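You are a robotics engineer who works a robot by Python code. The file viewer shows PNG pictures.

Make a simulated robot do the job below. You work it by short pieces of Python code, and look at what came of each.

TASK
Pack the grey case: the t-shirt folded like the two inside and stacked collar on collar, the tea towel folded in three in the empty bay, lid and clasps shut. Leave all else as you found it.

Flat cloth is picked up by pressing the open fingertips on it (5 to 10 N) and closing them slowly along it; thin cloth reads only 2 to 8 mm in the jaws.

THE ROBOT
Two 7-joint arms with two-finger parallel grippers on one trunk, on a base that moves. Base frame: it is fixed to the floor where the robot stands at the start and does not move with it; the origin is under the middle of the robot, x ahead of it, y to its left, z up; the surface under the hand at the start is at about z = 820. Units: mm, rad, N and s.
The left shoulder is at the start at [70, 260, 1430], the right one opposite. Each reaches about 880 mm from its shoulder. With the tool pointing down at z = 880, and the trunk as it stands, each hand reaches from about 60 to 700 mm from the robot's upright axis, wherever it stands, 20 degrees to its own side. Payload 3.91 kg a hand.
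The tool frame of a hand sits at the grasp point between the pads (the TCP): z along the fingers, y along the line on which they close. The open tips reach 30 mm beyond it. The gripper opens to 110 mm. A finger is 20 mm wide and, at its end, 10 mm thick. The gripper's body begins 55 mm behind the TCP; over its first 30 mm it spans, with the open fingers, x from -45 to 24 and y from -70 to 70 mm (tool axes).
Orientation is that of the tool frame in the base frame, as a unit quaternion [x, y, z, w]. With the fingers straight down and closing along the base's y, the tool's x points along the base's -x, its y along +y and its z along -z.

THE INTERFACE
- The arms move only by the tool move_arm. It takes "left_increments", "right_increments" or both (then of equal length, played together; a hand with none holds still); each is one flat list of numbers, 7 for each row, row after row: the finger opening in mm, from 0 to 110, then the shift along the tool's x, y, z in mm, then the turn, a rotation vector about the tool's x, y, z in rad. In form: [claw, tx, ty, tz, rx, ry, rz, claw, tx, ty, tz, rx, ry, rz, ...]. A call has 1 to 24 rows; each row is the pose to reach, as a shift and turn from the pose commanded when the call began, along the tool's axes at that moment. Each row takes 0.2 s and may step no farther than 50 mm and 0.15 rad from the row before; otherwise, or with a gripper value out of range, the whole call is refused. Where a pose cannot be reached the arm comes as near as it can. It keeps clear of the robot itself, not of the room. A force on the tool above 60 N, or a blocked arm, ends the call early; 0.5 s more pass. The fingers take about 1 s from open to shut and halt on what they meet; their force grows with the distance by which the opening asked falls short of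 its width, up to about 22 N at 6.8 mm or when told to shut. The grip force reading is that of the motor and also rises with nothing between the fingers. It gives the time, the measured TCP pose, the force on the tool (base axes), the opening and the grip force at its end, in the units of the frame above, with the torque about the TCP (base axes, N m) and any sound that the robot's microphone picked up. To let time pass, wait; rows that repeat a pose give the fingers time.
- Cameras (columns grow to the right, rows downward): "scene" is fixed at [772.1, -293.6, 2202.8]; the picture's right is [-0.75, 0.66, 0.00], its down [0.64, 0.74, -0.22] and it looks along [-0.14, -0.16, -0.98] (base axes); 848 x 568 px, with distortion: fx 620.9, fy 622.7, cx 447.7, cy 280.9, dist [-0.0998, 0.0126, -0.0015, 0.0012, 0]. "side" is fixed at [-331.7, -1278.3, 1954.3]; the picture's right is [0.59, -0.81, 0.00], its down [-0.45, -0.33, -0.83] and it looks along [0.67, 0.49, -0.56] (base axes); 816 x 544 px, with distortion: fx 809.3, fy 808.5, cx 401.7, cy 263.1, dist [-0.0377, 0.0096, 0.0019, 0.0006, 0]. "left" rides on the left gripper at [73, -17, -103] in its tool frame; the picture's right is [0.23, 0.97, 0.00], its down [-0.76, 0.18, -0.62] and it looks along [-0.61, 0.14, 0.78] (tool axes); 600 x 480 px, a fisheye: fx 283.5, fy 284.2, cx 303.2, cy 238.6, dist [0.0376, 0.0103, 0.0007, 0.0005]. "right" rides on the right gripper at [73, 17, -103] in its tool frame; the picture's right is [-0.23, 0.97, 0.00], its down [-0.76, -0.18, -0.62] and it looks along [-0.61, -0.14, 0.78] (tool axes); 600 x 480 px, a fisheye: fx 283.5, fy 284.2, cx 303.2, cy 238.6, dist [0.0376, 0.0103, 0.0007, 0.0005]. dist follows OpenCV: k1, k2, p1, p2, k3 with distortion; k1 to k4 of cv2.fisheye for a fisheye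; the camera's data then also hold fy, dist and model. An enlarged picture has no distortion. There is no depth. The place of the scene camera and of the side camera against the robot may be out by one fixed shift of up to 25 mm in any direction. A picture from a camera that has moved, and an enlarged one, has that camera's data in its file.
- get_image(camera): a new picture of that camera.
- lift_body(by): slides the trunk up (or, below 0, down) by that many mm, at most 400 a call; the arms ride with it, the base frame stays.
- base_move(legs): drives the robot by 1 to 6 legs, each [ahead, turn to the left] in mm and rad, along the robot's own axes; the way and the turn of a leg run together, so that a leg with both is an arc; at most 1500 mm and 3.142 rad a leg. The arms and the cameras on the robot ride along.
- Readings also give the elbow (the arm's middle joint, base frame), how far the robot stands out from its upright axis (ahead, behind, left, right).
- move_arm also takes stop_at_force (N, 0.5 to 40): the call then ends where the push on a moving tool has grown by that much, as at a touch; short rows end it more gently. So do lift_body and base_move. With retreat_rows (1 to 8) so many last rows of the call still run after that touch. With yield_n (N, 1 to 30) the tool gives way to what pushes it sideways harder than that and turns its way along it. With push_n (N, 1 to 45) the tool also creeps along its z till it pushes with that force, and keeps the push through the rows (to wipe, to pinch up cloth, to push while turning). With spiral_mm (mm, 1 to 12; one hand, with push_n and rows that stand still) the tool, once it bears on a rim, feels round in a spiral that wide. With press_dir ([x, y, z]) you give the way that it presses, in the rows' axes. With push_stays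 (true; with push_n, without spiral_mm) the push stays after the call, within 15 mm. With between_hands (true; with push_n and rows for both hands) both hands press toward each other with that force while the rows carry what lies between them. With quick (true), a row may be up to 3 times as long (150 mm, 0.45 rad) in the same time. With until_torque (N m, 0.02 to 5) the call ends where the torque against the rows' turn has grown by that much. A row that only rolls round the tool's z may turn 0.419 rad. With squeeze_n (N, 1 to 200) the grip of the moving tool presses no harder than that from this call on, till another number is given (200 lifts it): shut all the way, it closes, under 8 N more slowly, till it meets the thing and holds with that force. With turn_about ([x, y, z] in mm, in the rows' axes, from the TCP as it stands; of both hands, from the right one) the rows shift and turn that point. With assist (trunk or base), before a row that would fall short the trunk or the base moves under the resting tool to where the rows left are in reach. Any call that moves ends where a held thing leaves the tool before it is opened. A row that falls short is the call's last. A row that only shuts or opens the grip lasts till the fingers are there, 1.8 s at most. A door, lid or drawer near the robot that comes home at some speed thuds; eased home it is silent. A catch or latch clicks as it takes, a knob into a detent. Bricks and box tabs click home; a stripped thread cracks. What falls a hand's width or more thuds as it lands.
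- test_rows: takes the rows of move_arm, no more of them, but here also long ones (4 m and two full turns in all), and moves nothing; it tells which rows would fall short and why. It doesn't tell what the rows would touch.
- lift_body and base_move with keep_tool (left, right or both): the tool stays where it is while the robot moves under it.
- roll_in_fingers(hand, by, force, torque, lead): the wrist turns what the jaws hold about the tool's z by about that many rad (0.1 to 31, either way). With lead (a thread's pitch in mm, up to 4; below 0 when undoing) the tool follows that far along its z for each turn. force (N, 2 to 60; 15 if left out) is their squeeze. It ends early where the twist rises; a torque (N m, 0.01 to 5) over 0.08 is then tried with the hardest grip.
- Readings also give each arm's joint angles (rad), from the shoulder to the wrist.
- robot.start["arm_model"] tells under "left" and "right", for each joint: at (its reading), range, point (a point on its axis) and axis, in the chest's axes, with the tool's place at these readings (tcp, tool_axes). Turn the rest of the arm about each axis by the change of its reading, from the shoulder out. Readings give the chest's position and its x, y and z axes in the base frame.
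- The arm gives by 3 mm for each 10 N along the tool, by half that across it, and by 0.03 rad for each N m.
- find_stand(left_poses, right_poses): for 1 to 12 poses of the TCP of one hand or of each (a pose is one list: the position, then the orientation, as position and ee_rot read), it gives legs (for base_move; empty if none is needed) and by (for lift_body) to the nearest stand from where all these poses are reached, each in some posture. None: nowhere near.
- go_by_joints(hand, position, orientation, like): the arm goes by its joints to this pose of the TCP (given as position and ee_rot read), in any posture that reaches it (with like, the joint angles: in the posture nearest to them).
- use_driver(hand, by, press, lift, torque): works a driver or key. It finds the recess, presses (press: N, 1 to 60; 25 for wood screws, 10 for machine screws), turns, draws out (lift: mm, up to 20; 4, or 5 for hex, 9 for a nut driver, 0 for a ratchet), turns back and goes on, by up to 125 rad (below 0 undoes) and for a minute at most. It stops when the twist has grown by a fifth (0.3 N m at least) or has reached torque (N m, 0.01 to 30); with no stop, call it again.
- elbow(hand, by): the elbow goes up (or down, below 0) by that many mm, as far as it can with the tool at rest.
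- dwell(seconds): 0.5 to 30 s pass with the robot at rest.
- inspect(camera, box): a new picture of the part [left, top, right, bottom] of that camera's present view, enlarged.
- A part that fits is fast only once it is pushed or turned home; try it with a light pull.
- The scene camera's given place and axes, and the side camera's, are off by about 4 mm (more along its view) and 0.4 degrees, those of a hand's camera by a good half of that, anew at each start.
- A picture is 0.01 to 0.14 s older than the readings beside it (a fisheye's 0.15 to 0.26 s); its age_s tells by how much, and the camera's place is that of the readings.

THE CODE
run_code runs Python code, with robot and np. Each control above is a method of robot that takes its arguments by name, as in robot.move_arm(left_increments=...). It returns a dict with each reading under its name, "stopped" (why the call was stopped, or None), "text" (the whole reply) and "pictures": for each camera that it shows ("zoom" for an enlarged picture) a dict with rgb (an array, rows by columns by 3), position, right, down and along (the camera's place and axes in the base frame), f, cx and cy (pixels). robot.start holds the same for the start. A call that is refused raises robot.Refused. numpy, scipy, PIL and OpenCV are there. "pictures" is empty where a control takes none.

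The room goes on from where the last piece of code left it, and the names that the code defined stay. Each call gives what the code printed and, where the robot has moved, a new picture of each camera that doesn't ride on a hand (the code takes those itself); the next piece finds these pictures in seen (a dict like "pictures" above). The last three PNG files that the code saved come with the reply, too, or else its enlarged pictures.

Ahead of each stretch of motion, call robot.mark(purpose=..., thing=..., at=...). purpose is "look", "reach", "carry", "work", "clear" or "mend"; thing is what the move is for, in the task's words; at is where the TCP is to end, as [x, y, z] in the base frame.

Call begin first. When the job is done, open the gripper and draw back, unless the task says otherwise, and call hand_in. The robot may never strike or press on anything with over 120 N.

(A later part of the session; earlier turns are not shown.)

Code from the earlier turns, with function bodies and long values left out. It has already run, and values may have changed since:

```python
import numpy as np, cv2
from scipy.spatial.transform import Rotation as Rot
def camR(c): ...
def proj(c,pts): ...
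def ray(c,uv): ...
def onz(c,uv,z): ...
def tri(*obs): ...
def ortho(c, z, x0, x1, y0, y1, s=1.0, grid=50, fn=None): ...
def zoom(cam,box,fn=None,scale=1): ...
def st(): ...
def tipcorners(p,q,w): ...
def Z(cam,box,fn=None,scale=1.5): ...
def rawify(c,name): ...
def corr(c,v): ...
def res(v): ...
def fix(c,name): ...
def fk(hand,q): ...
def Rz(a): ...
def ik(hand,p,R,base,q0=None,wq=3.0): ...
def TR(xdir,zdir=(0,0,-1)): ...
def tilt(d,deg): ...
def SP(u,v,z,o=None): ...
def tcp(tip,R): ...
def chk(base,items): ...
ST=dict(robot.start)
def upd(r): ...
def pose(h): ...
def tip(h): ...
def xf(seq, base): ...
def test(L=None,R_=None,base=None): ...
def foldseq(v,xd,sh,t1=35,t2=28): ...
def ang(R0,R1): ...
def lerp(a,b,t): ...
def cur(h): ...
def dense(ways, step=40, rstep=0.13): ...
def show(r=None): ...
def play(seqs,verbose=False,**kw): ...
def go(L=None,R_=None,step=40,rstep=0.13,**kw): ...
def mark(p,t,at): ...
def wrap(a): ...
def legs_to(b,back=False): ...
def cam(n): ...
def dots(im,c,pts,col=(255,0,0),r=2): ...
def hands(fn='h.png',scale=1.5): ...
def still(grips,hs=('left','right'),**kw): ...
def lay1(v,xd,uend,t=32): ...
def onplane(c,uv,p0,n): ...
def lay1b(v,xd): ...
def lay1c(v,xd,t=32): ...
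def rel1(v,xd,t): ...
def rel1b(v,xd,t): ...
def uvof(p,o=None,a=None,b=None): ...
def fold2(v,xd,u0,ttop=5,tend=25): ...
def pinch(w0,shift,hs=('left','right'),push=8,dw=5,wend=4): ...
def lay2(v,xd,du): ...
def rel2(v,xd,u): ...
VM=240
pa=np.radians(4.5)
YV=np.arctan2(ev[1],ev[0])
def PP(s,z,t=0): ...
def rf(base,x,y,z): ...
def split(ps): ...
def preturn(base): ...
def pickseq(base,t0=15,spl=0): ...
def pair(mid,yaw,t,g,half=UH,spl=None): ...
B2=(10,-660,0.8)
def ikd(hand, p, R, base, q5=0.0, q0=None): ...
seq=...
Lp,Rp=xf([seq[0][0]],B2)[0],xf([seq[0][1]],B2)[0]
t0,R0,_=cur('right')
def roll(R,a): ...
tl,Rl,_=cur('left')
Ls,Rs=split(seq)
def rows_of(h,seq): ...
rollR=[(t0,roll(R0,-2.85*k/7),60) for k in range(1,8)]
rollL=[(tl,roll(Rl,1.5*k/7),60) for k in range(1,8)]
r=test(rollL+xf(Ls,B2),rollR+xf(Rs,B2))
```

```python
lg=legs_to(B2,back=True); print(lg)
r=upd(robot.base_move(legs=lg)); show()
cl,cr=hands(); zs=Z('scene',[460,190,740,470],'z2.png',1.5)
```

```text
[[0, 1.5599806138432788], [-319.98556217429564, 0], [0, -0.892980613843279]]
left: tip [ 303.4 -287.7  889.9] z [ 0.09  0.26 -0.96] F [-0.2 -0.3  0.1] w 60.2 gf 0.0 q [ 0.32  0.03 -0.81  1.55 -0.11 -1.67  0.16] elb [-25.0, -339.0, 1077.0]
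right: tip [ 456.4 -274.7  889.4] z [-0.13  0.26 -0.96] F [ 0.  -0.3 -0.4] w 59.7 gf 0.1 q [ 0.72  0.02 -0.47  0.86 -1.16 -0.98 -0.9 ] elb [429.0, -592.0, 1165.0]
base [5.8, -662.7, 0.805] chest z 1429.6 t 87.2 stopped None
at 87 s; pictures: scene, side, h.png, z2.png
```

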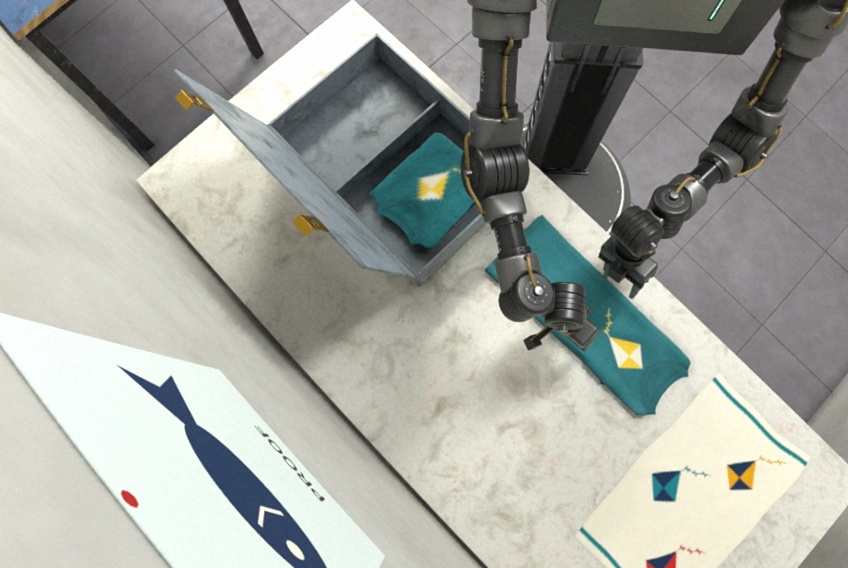

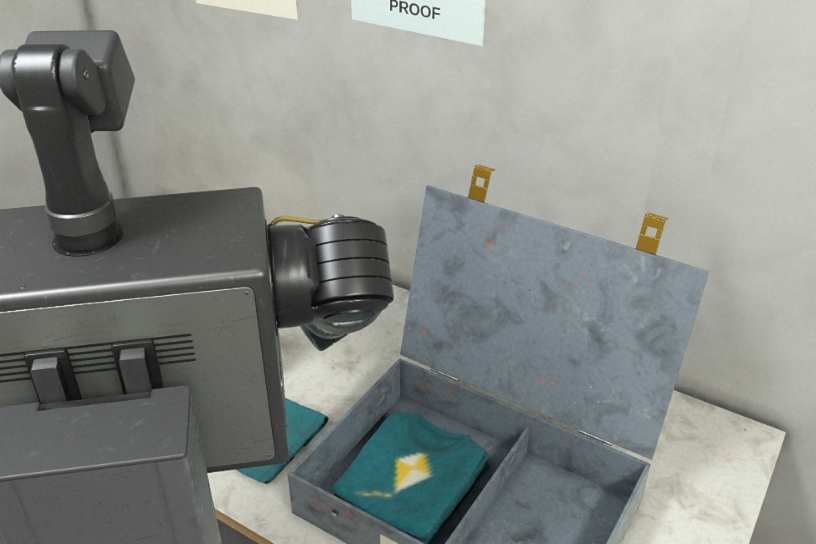

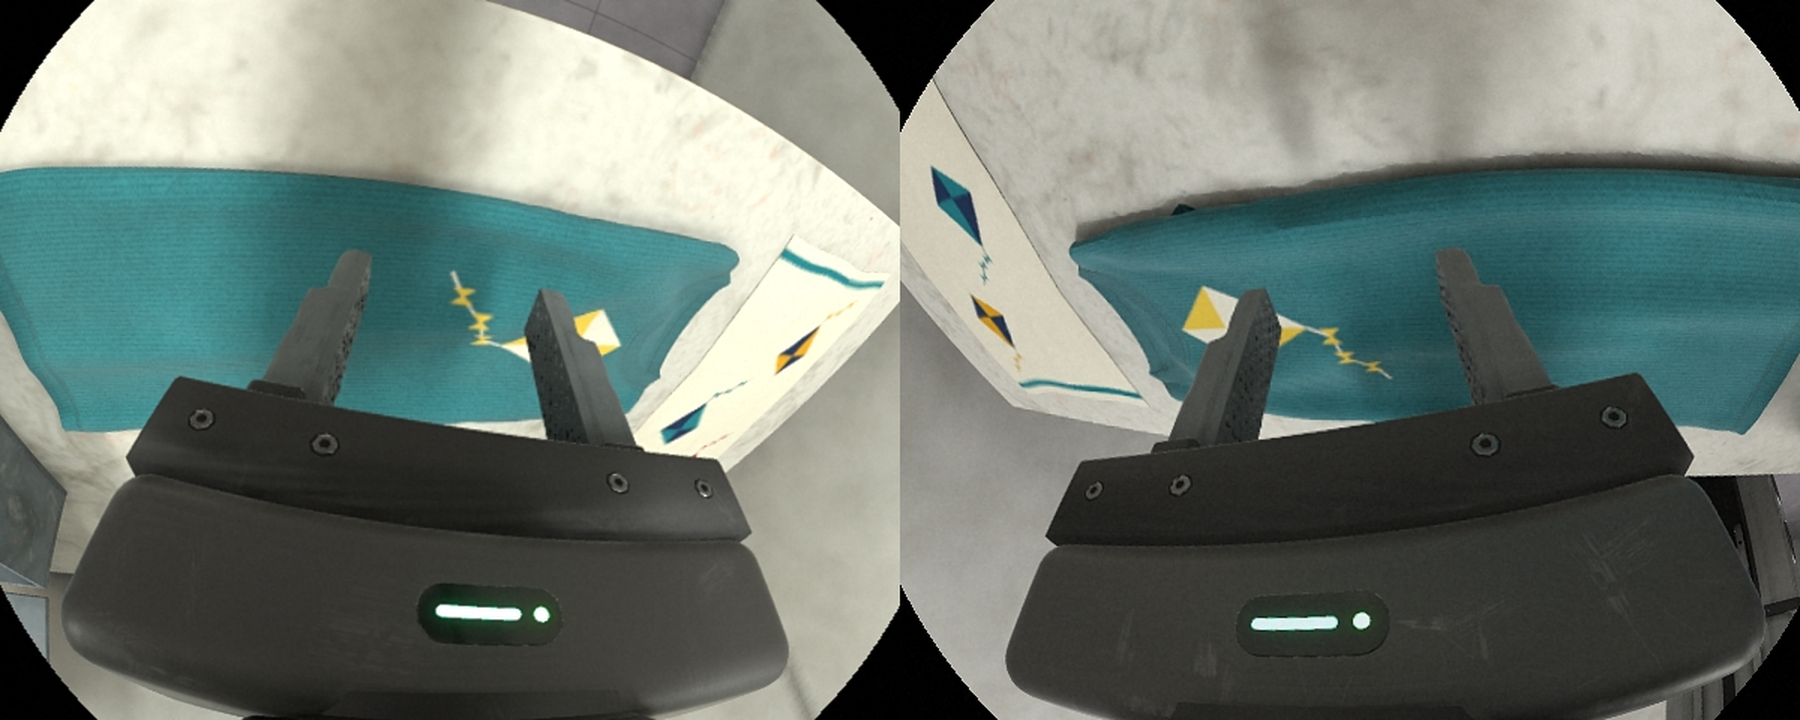

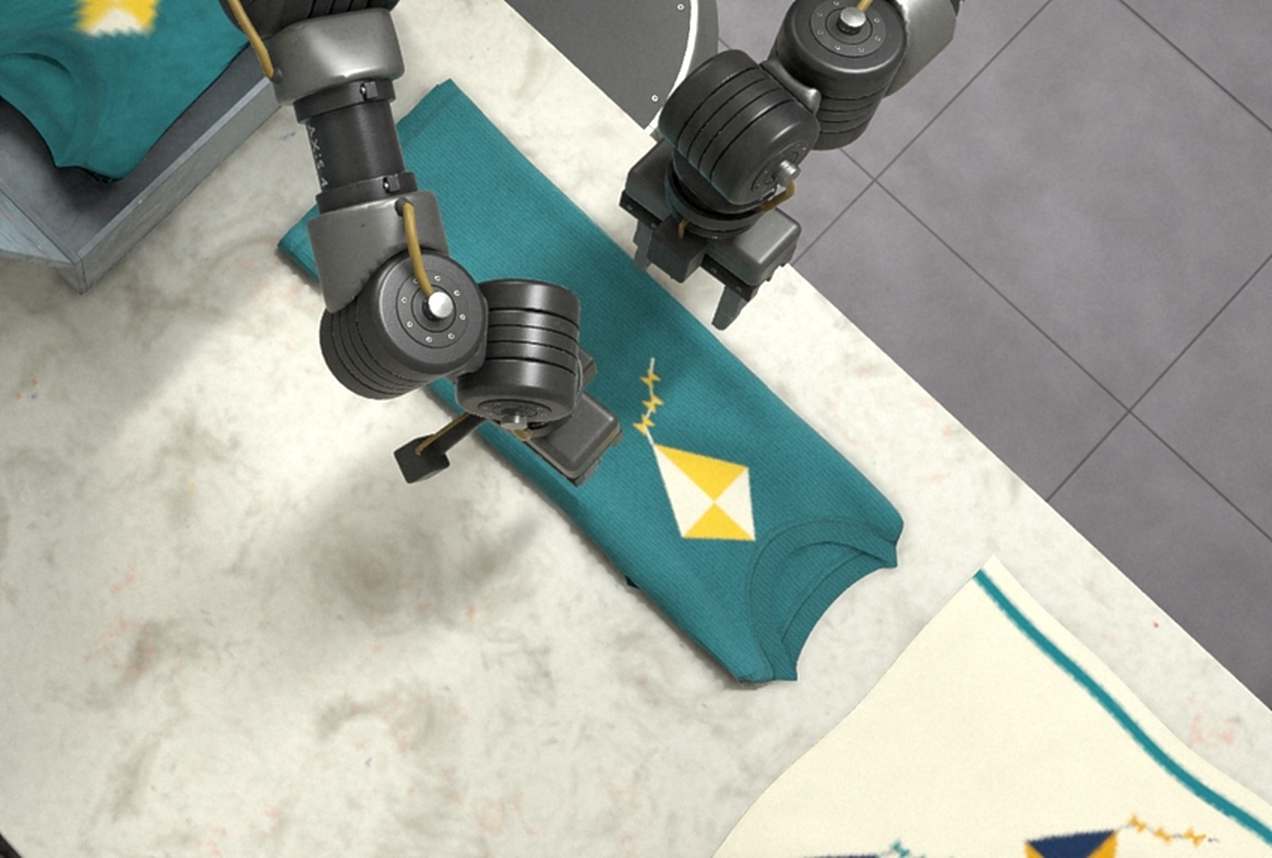

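```python
print('tail L',uvof(onz(cl,np.array([453,271])/1.5,828)),'tail R',uvof(onz(cr,np.array([491,378])/1.5,828)),'scene',uvof(onz(zs,(653,358),828)))
for k,uv in {'collar near':(896,566),'collar far':(796,680),'hem near':(449,79),'hem far':(277,246),'sh near':(903,524),'sh far':(742,682)}.items(): print(k,uvof(onz(zs,uv,828)))
b=tuple(ST['robot x, y, heading'])
def carry(b): return pair(rf(b,560,0,1165),b[2]+0.12,42,0)
pick=[pair(SP(0,VM,828),YV,0,60),pair(SP(0,VM+25,900),YV-0.05,15,0),pair(SP(10,VM+55,990),YV-0.25,28,0),pair(SP(20,VM+60,1070),YV-0.5,35,0),carry(b)]
def place(): return [pair(PP(250,1140),pa,36,0),pair(PP(255,1075),pa,30,0),pair(PP(190,1035),pa,28,0),pair(PP(110,960),pa,26,0),pair(PP(28,882),pa,22,0),pair(PP(10,915),pa,15,30),pair(PP(30,980),pa,15,30)]
for hd in (-0.12,-0.04):
    b3=(b[0],b[1],hd); L1,R1=split(pick); L2,R2=split(place())
    print(hd); test(L1+xf(L2,b3),R1+xf(R2,b3))
```

```text
tail L (-44.3, 267.1) tail R (-43.9, 264.0) scene (-43.5, 264.1)
collar near (-53.1, 494.2)
collar far (61.3, 495.6)
hem near (-97.1, 3.8)
hem far (94.2, 2.1)
sh near (-80.5, 478.0)
sh far (90.0, 468.8)
-0.12
every row is in reach
-0.04
every row is in reach
at 87 s; pictures: scene, side
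```

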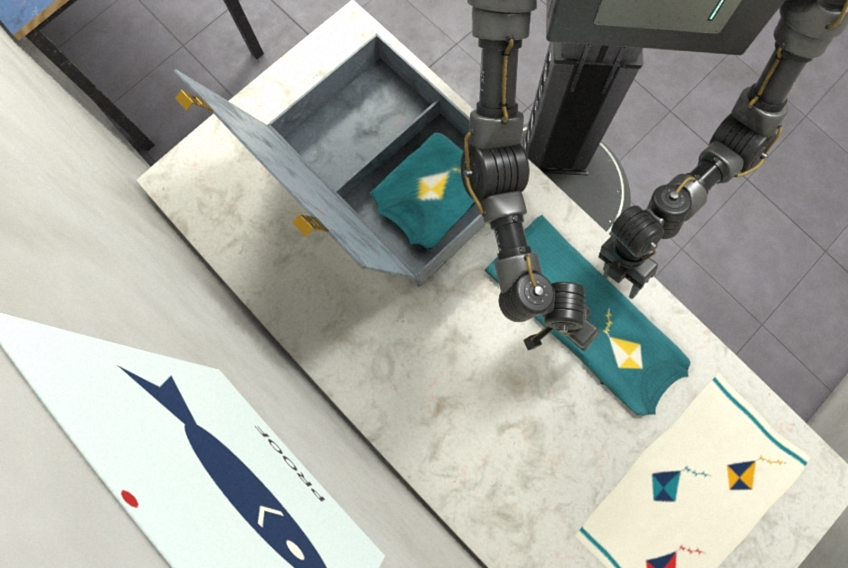

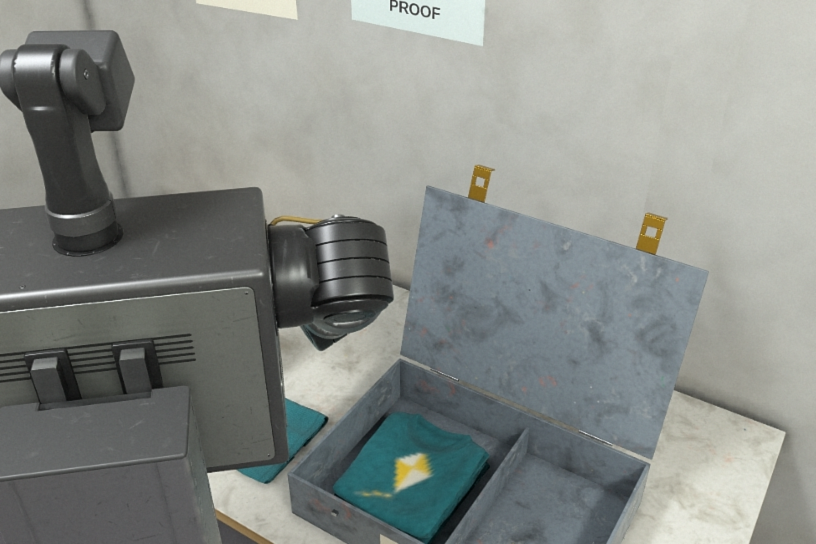

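```python
def gop(ps,step=20,**kw):
    L,R_=split(ps); return go(L,R_,step=step,**kw)
UH=75
def pair2(mid,yaw,t,g): return pair(mid,yaw,t,g,half=75)
mark('reach','t-shirt',SP(75,VM,855))
gop([pair2(SP(0,VM,855),YV,0,60),pair2(SP(0,VM,832),YV,0,60)],step=25)
r=still([60]*6,push_n=8); show()
hands();
```

```text
left: tip [ 308.5 -293.2  824.4] z [ 0.1   0.01 -0.99] F [-0.2 -0.2  5.8] w 59.8 gf 0.1 q [ 0.24 -0.12 -0.43  1.3  -0.19 -1.47 -0.09] elb [-7.0, -389.0, 1073.0]
right: tip [ 456.1 -280.8  823.8] z [-0.1  -0.01 -0.99] F [ 1.5 -0.1  7.1] w 59.7 gf 0.0 q [ 0.88 -0.21 -0.3   0.17 -0.42 -1.08 -1.69] elb [392.0, -512.0, 1218.0]
base [5.8, -662.7, 0.805] chest z 1429.0 t 90.6 stopped None
at 91 s; pictures: scene, side, h.png
```

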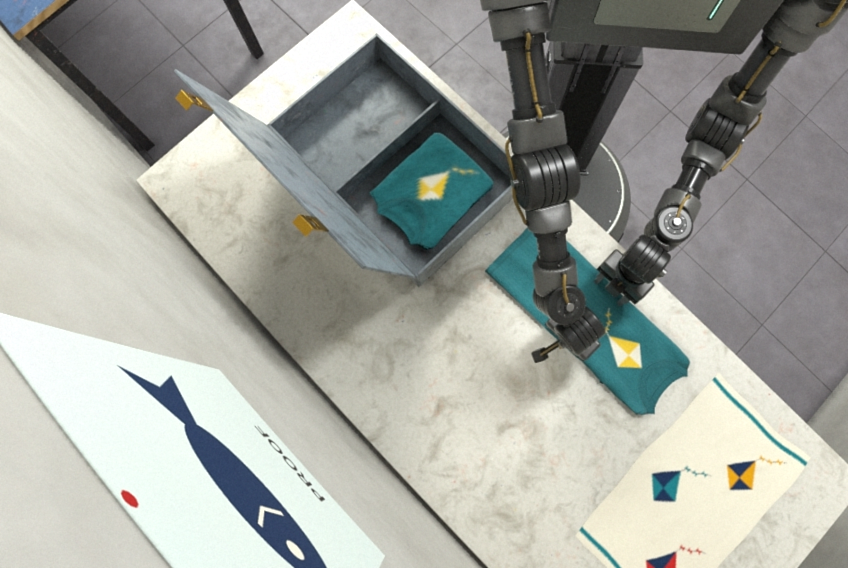

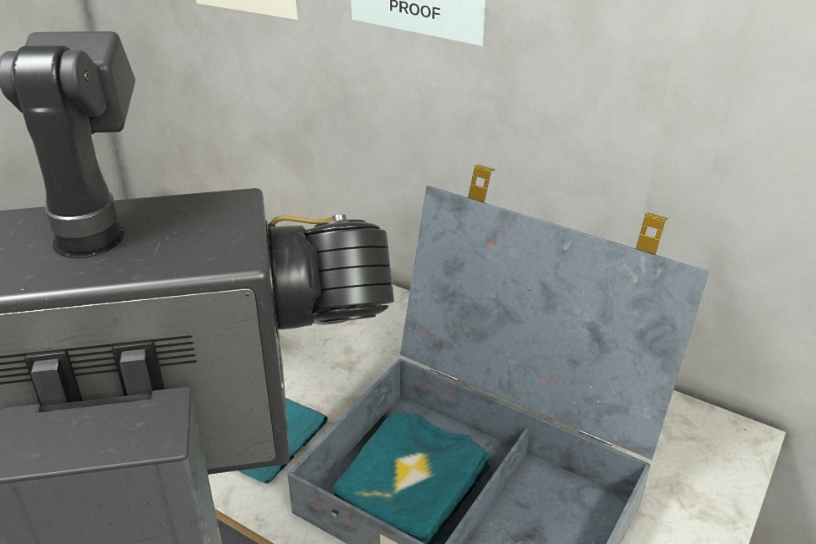

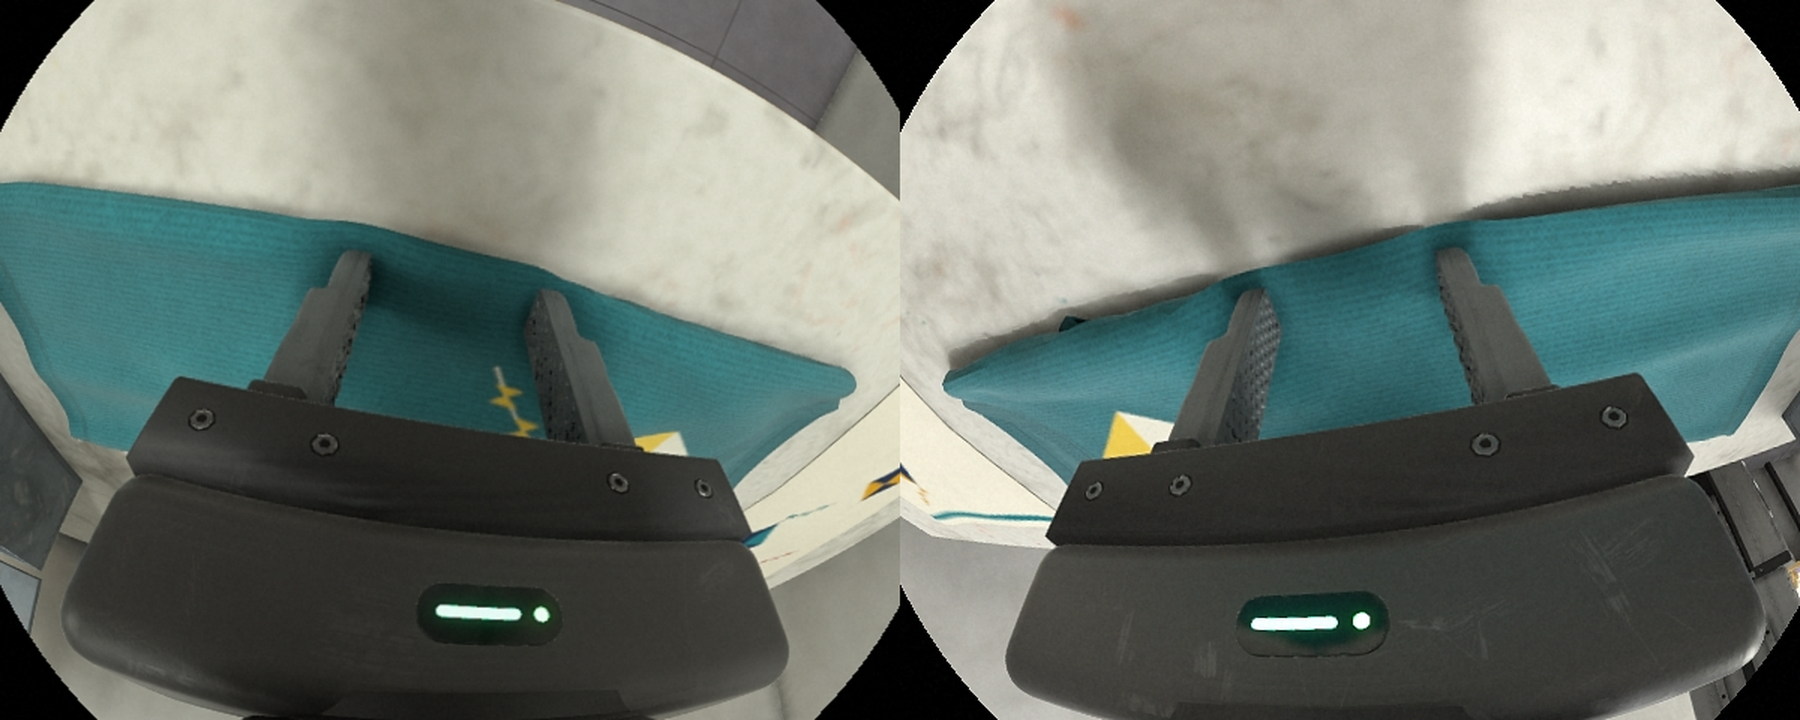

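```python
show()
mark('work','t-shirt',SP(75,VM,854))
r=still([60,60,52,44,36,28,20,0,0],push_n=8); show()
hands(); Z('left',[220,110,390,260],'z1.png',1.2); Z('right',[220,110,390,260],'z2.png',1.2);
```

```text
left: tip [ 308.5 -293.2  824.4] z [ 0.1   0.01 -0.99] F [-0.2 -0.2  5.8] w 59.8 gf 0.1 q [ 0.24 -0.12 -0.43  1.3  -0.19 -1.47 -0.09] elb [-7.0, -389.0, 1073.0]
right: tip [ 456.1 -280.8  823.8] z [-0.1  -0.01 -0.99] F [ 1.5 -0.1  7.1] w 59.7 gf 0.0 q [ 0.88 -0.21 -0.3   0.17 -0.42 -1.08 -1.69] elb [392.0, -512.0, 1218.0]
base [5.8, -662.7, 0.805] chest z 1429.0 t 90.6 stopped None
left: tip [ 309.1 -293.6  824.9] z [ 0.11  0.01 -0.99] F [ 0.9 -0.1  6.4] w 7.7 gf 16.7 q [ 0.24 -0.12 -0.44  1.31 -0.19 -1.47 -0.09] elb [-8.0, -389.0, 1072.0]
right: tip [ 455.8 -280.3  823.8] z [-0.11 -0.01 -0.99] F [0.  0.3 9.2] w 8.7 gf 21.8 q [ 0.88 -0.21 -0.29  0.16 -0.41 -1.08 -1.71] elb [391.0, -512.0, 1219.0]
base [5.8, -662.7, 0.805] chest z 1428.8 t 94.2 stopped None
at 94 s; pictures: scene, side, h.png, z1.png, z2.png
```

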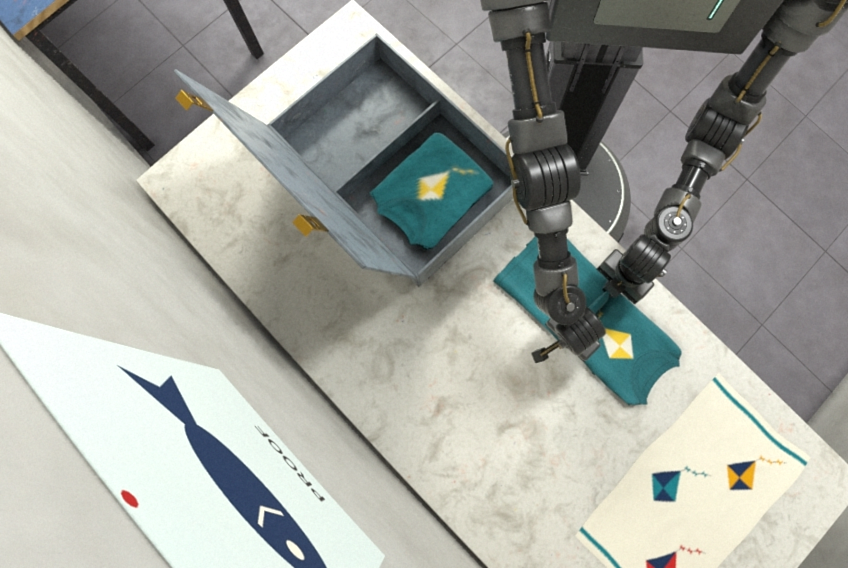

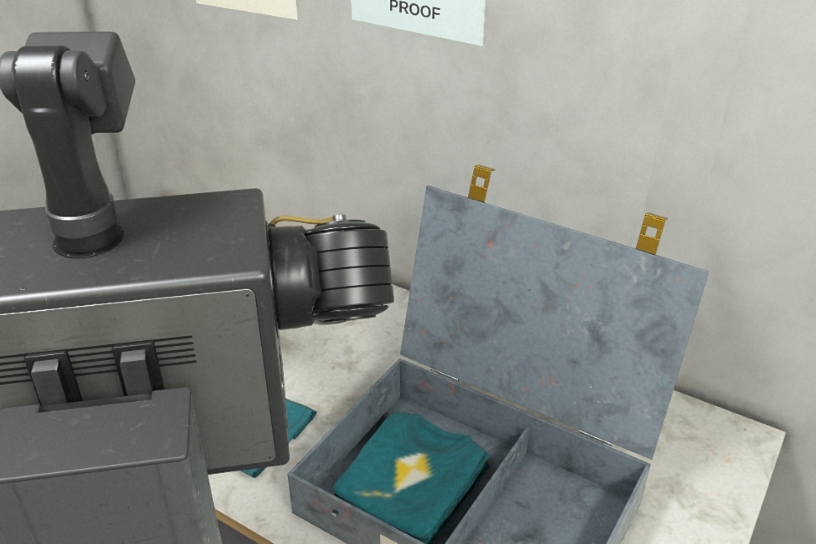

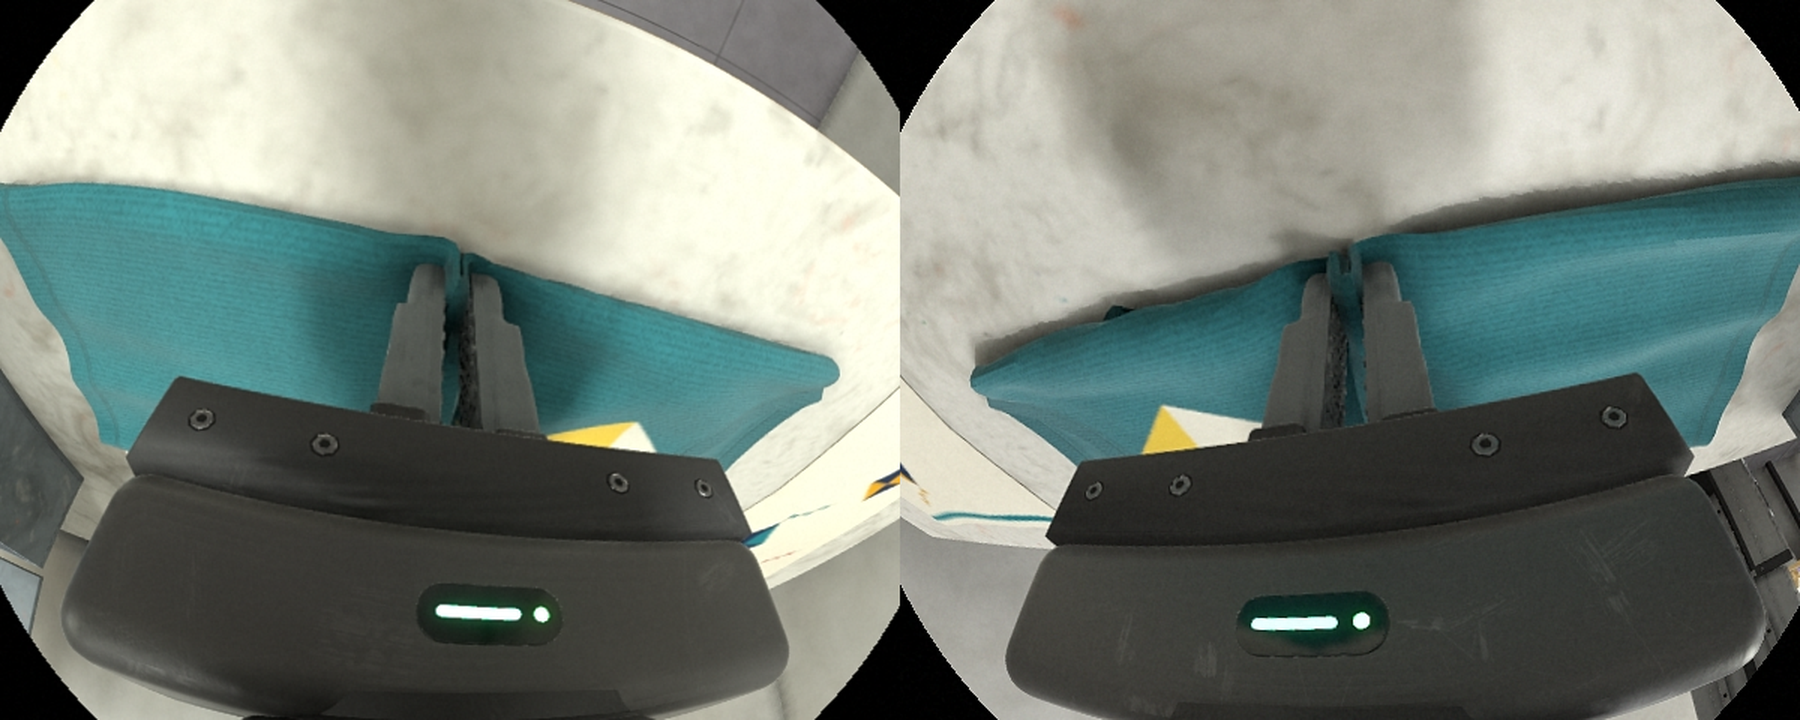

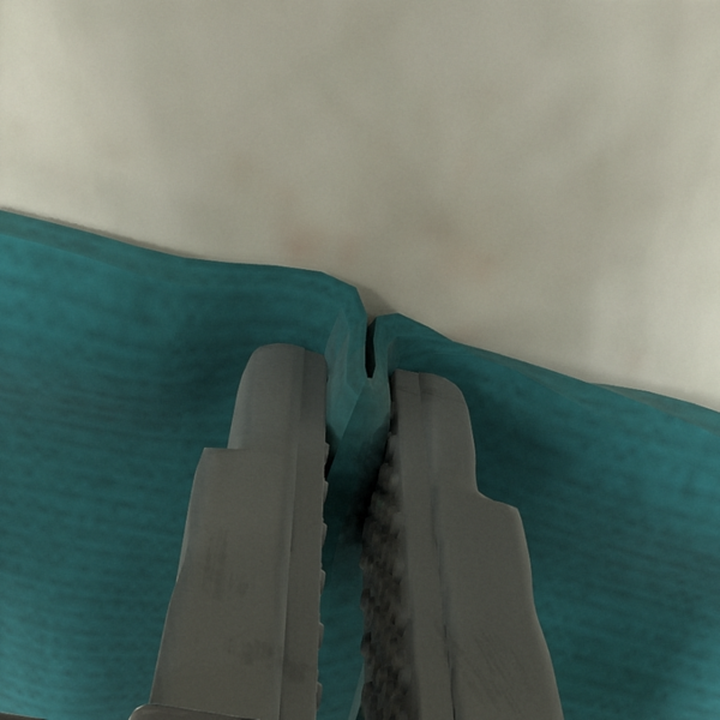

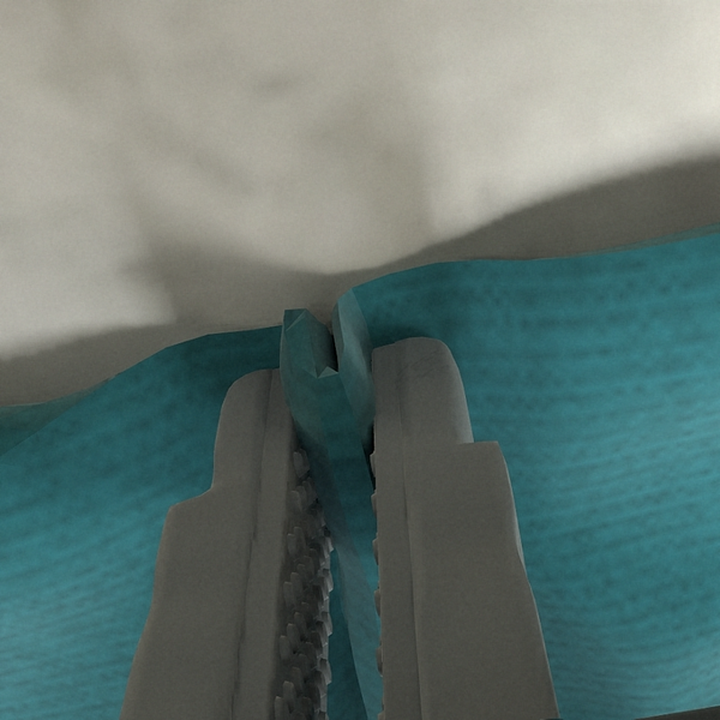

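```python
b=tuple(ST['robot x, y, heading'])
lift=[pair2(SP(0,VM+2,842),YV,2,0),pair2(SP(0,VM+25,900),YV-0.03,14,0),pair2(SP(8,VM+55,990),YV-0.2,27,0)]
L,R_=split(lift); d=dense({'left':L,'right':R_},18); r=test(d['left'],d['right'])
if 'every' in r['text']:
    mark('carry','t-shirt',tcp(*pair2(PP(28,882),pa,22,0)[1][:2]))
    play(d); show()
    hands(); zs=Z('scene',[460,190,740,470],'z2.png',1.5)
```

```text
every row is in reach
left: tip [ 312.  -220.8  986.1] z [ 0.15  0.44 -0.89] F [ 0.2 -1.  -0.5] w 7.0 gf 16.0 q [ 1.36  0.03 -1.93  1.6  -1.45 -0.64  2.28] elb [137.0, -177.0, 1342.0]
right: tip [ 459.9 -241.5  987.1] z [-0.05  0.46 -0.89] F [ 0.   0.1 -0.5] w 8.2 gf 22.1 q [ 0.6  -0.13 -0.05  1.24 -1.28 -1.31 -0.83] elb [374.0, -587.0, 1138.0]
base [5.8, -662.7, 0.805] chest z 1430.5 t 100.2 stopped None
at 100 s; pictures: scene, side, h.png, z2.png
```

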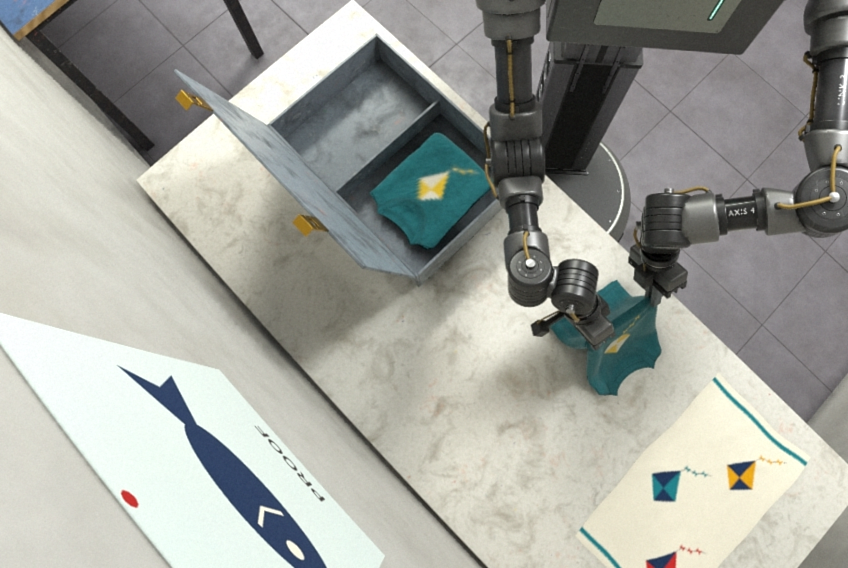

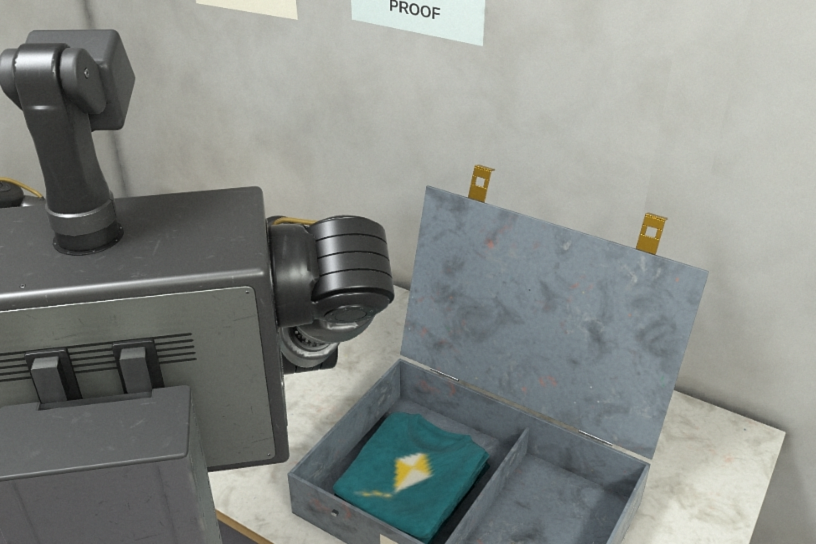

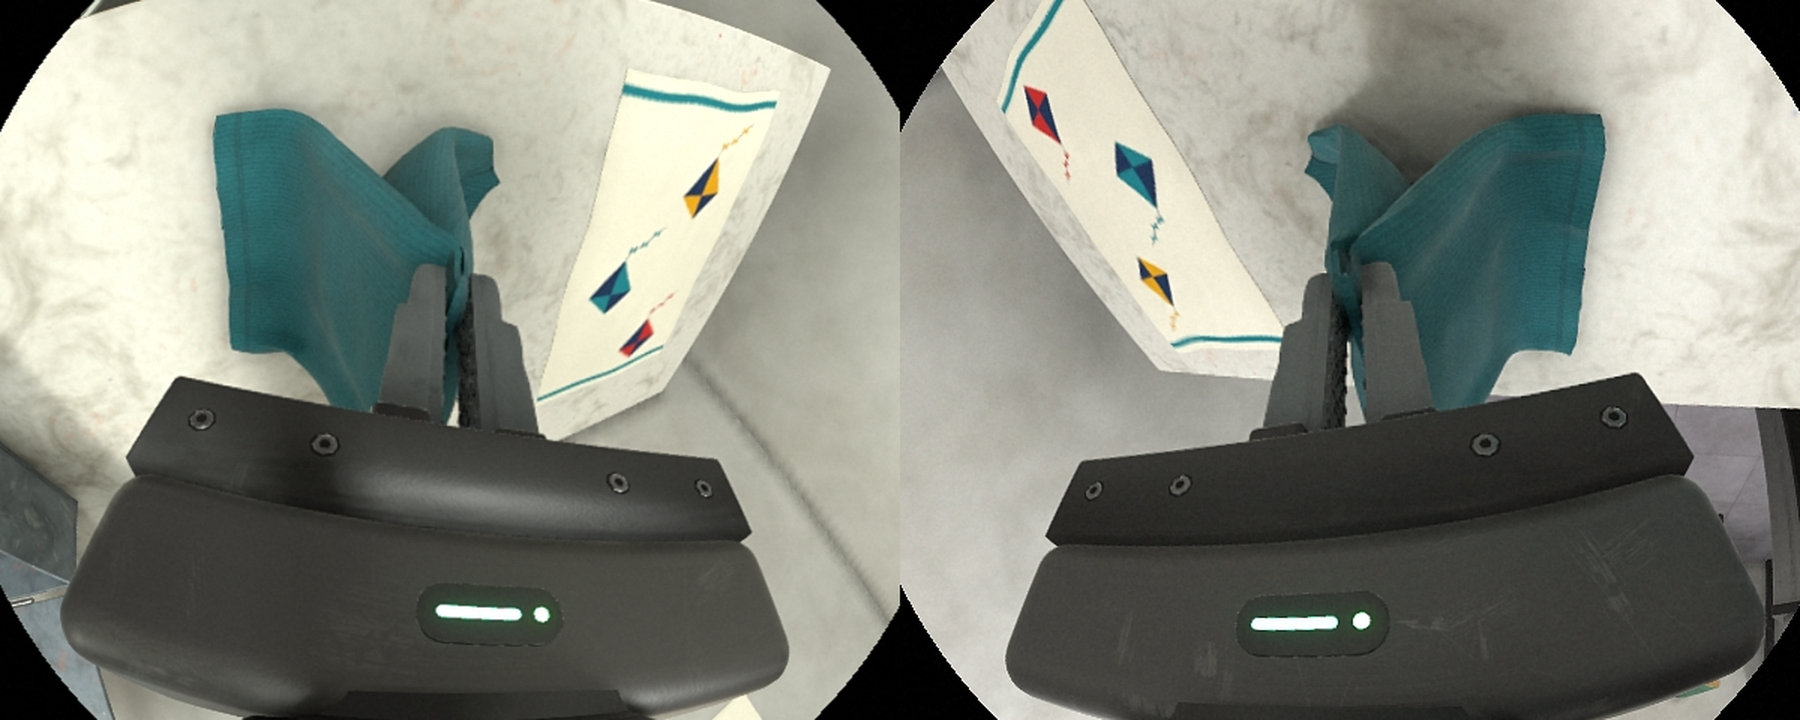

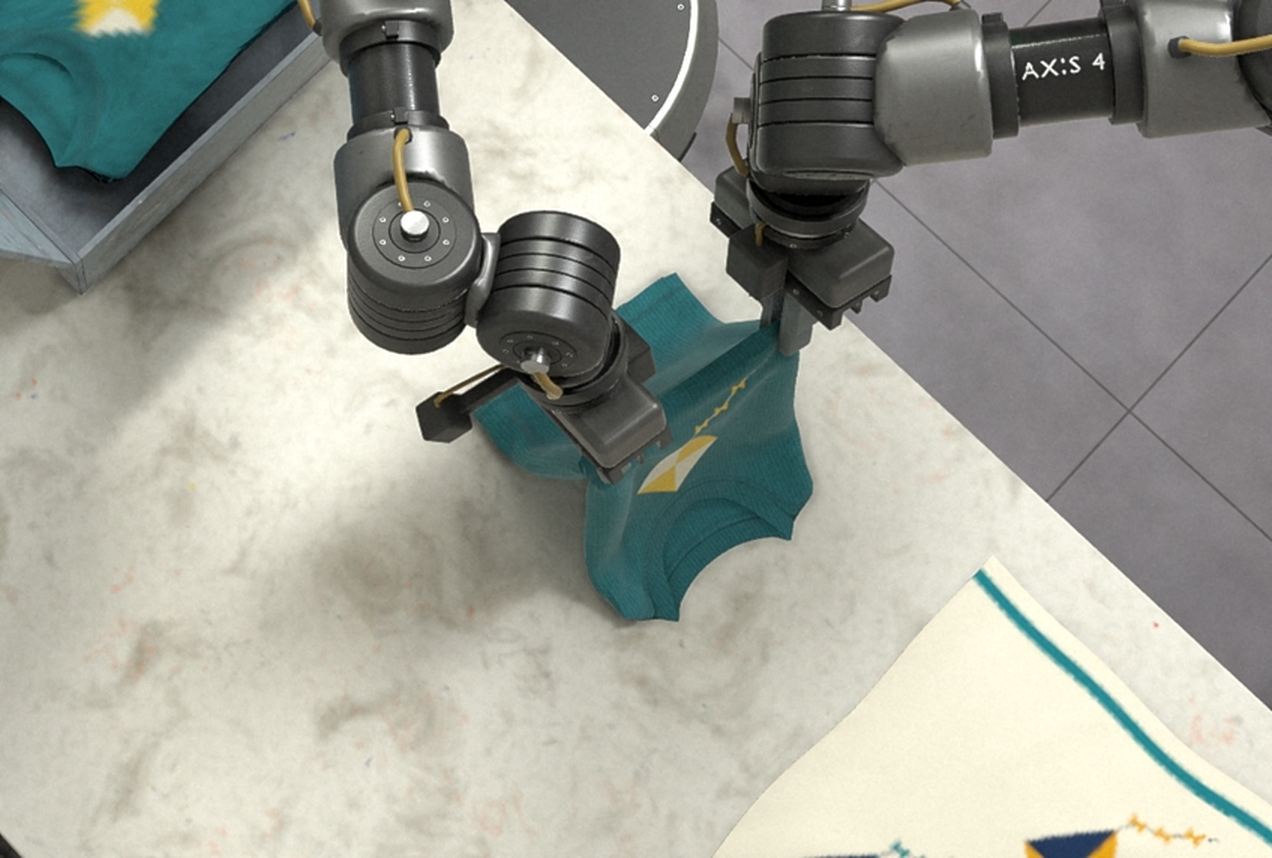

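```python
def place(): return [pair2(PP(250,1140),pa,36,0),pair2(PP(255,1075),pa,30,0),pair2(PP(190,1035),pa,28,0),pair2(PP(110,960),pa,26,0),pair2(PP(28,882),pa,22,0),pair2(PP(10,915),pa,15,30),pair2(PP(30,980),pa,15,30)]
up=[pair2(SP(18,VM+50,1075),YV-0.42,33,0),pair2(rf(b,555,0,1170),b[2]+0.12,40,0)]
L1,R1=split(up); L2,R2=split(place()); b3=(b[0],b[1],-0.06)
d=dense({'left':L1,'right':R1},20); print(len(d['left'])); r=test(d['left']+xf(L2,b3),d['right']+xf(R2,b3))
if 'every' in r['text']:
    play(d); show()
    hands(); zs=Z('scene',[460,150,760,450],'z2.png',1.5)
```

```text
11
every row is in reach
left: tip [ 329.2 -217.4 1170.2] z [ 0.47  0.44 -0.76] F [ 0.   0.7 -1.3] w 7.0 gf 15.2 q [ 1.94  0.04 -2.13  2.13 -1.22 -0.6   2.16] elb [125.0, -179.0, 1550.0]
right: tip [ 450.8 -308.  1169.5] z [ 0.3   0.58 -0.76] F [ 0.2 -0.4 -0.7] w 7.8 gf 21.8 q [ 1.75  0.29 -1.89  2.09 -1.19 -0.69  1.6 ] elb [557.0, -583.1, 1486.0]
base [5.8, -662.7, 0.805] chest z 1428.7 t 106.1 stopped None
at 106 s; pictures: scene, side, h.png, z2.png
```

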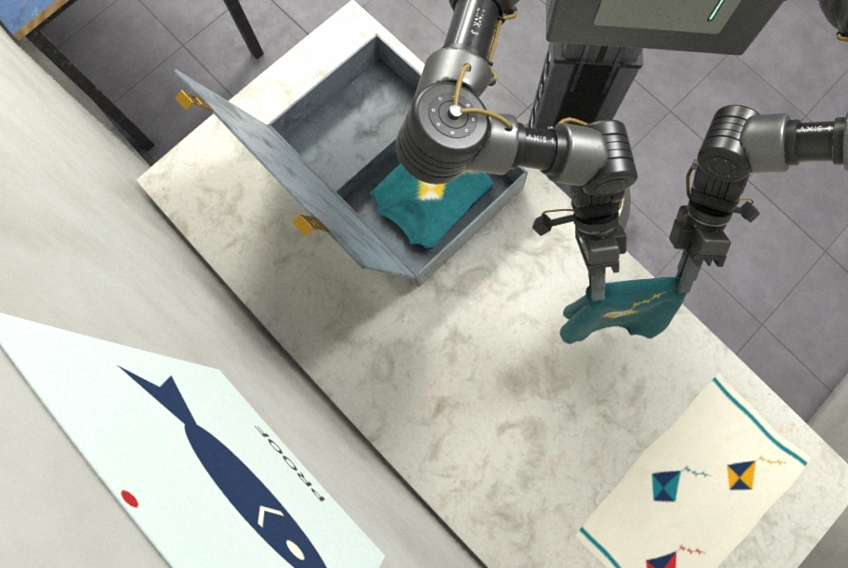

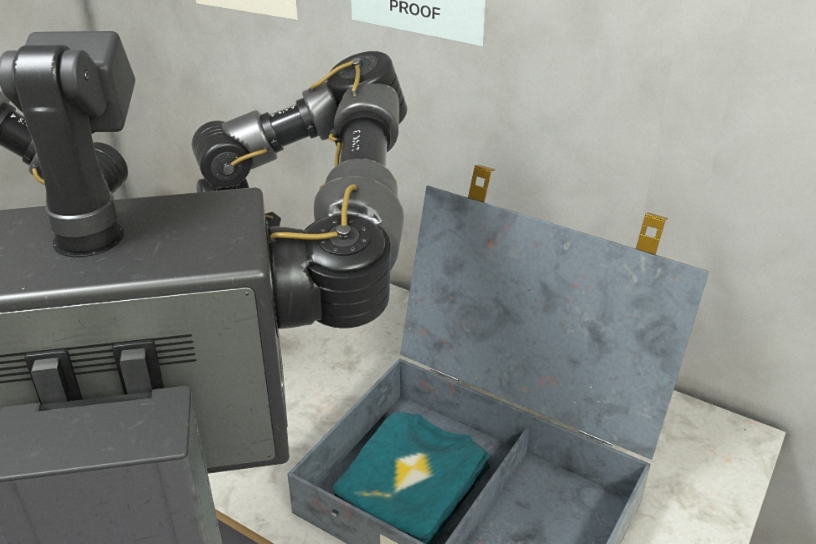

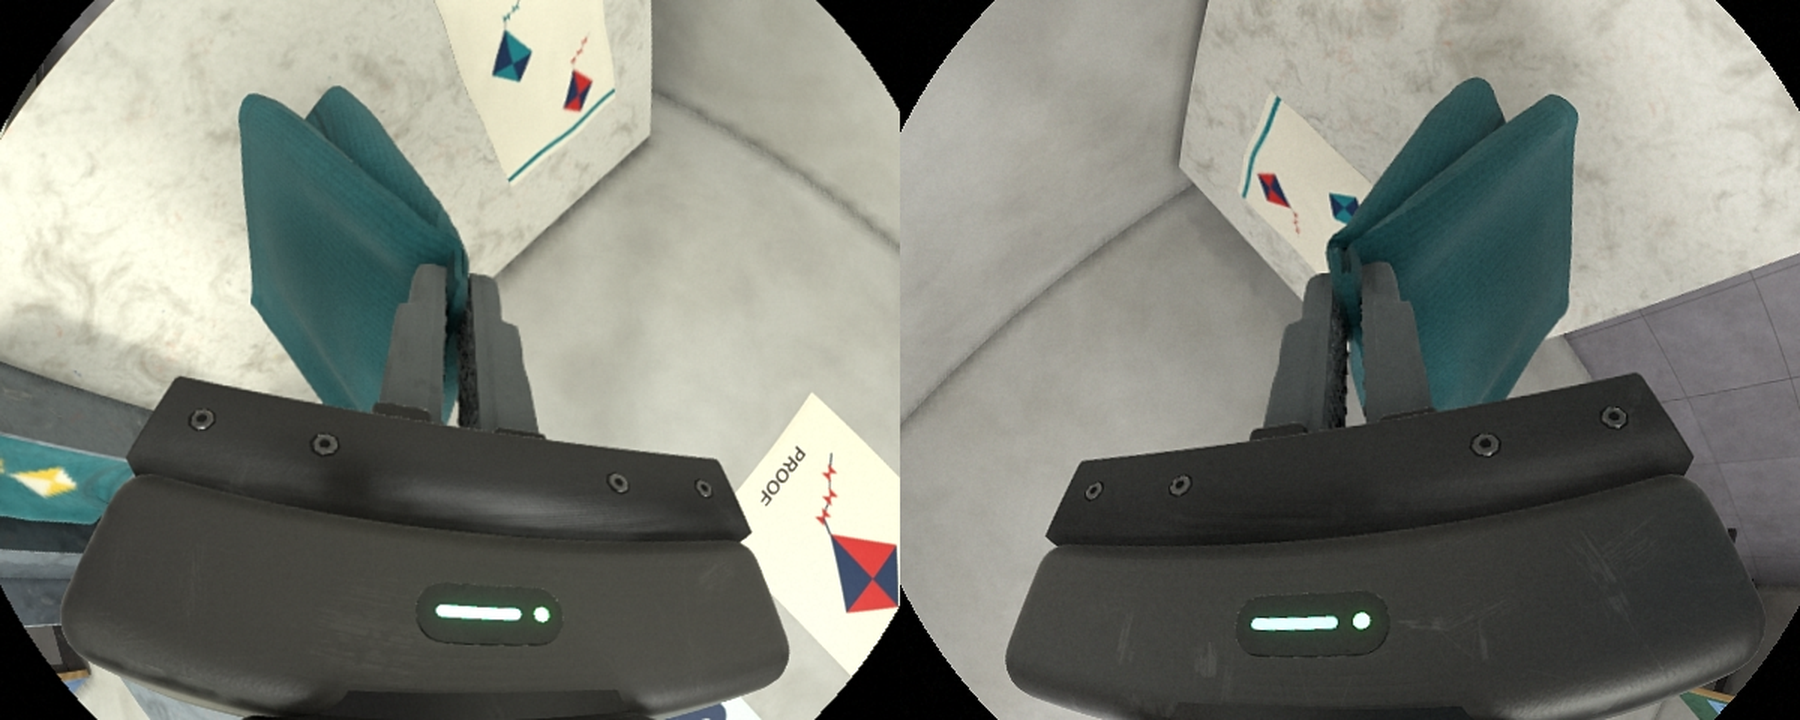

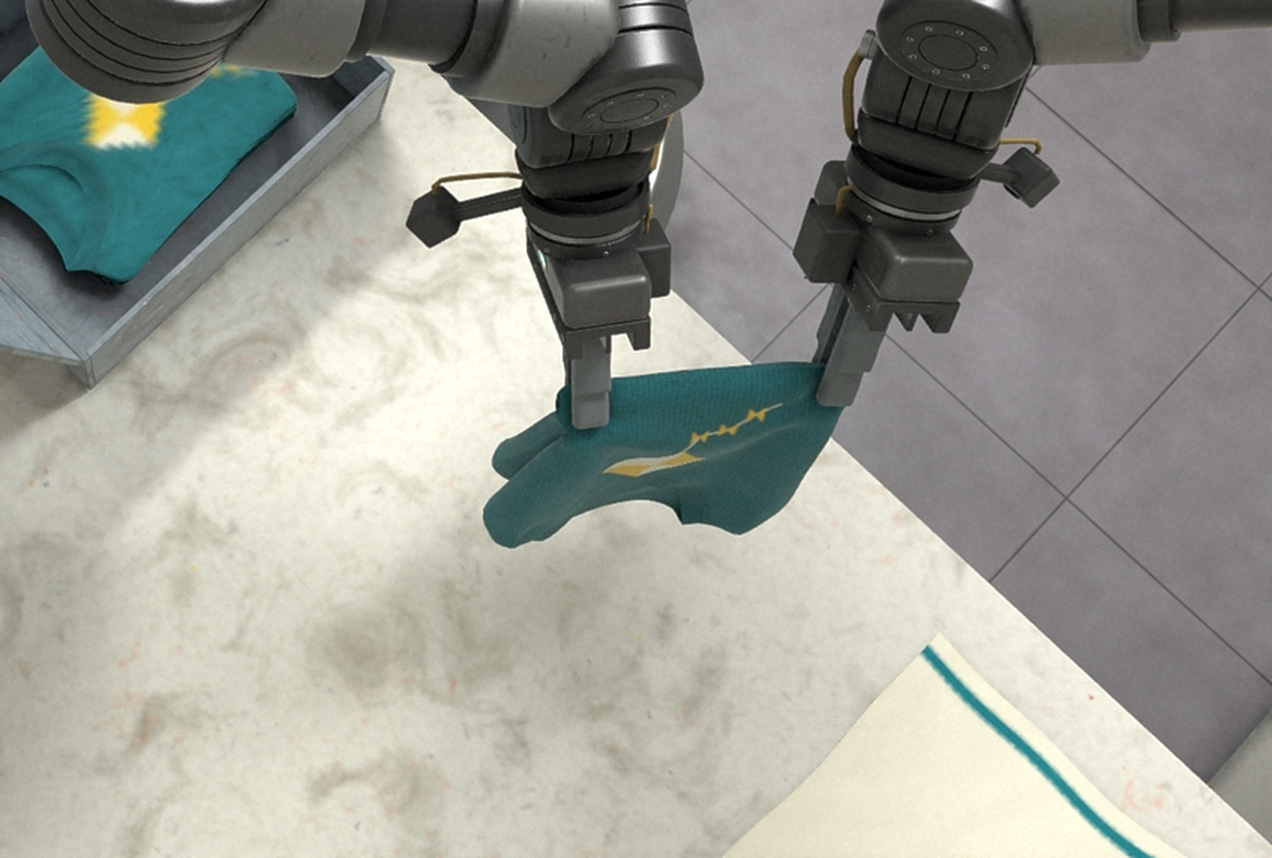

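```python
r=upd(robot.base_move(legs=[[0,float(-0.07-ST['robot x, y, heading'][2])]])); show()
cl,cr=hands(); zs=Z('scene',[280,80,560,330],'z2.png',1.5); zd=Z('side',[280,200,640,544],'z1.png',1.5)
```

```text
left: tip [ 556.2 -627.9 1170.2] z [ 0.65 -0.09 -0.76] F [ 0.2  0.  -0.8] w 6.8 gf 15.4 q [ 1.94  0.04 -2.13  2.13 -1.22 -0.61  2.16] elb [457.0, -447.0, 1549.0]
right: tip [ 562.5 -779.6 1170.1] z [ 0.64  0.12 -0.76] F [-0.3  0.2 -0.8] w 7.8 gf 21.4 q [ 1.75  0.28 -1.89  2.09 -1.2  -0.69  1.62] elb [417.0, -1034.0, 1487.0]
base [7.2, -665.5, -0.078] chest z 1428.7 t 109.0 stopped None
at 111 s; pictures: scene, side, h.png, z2.png, z1.png
```

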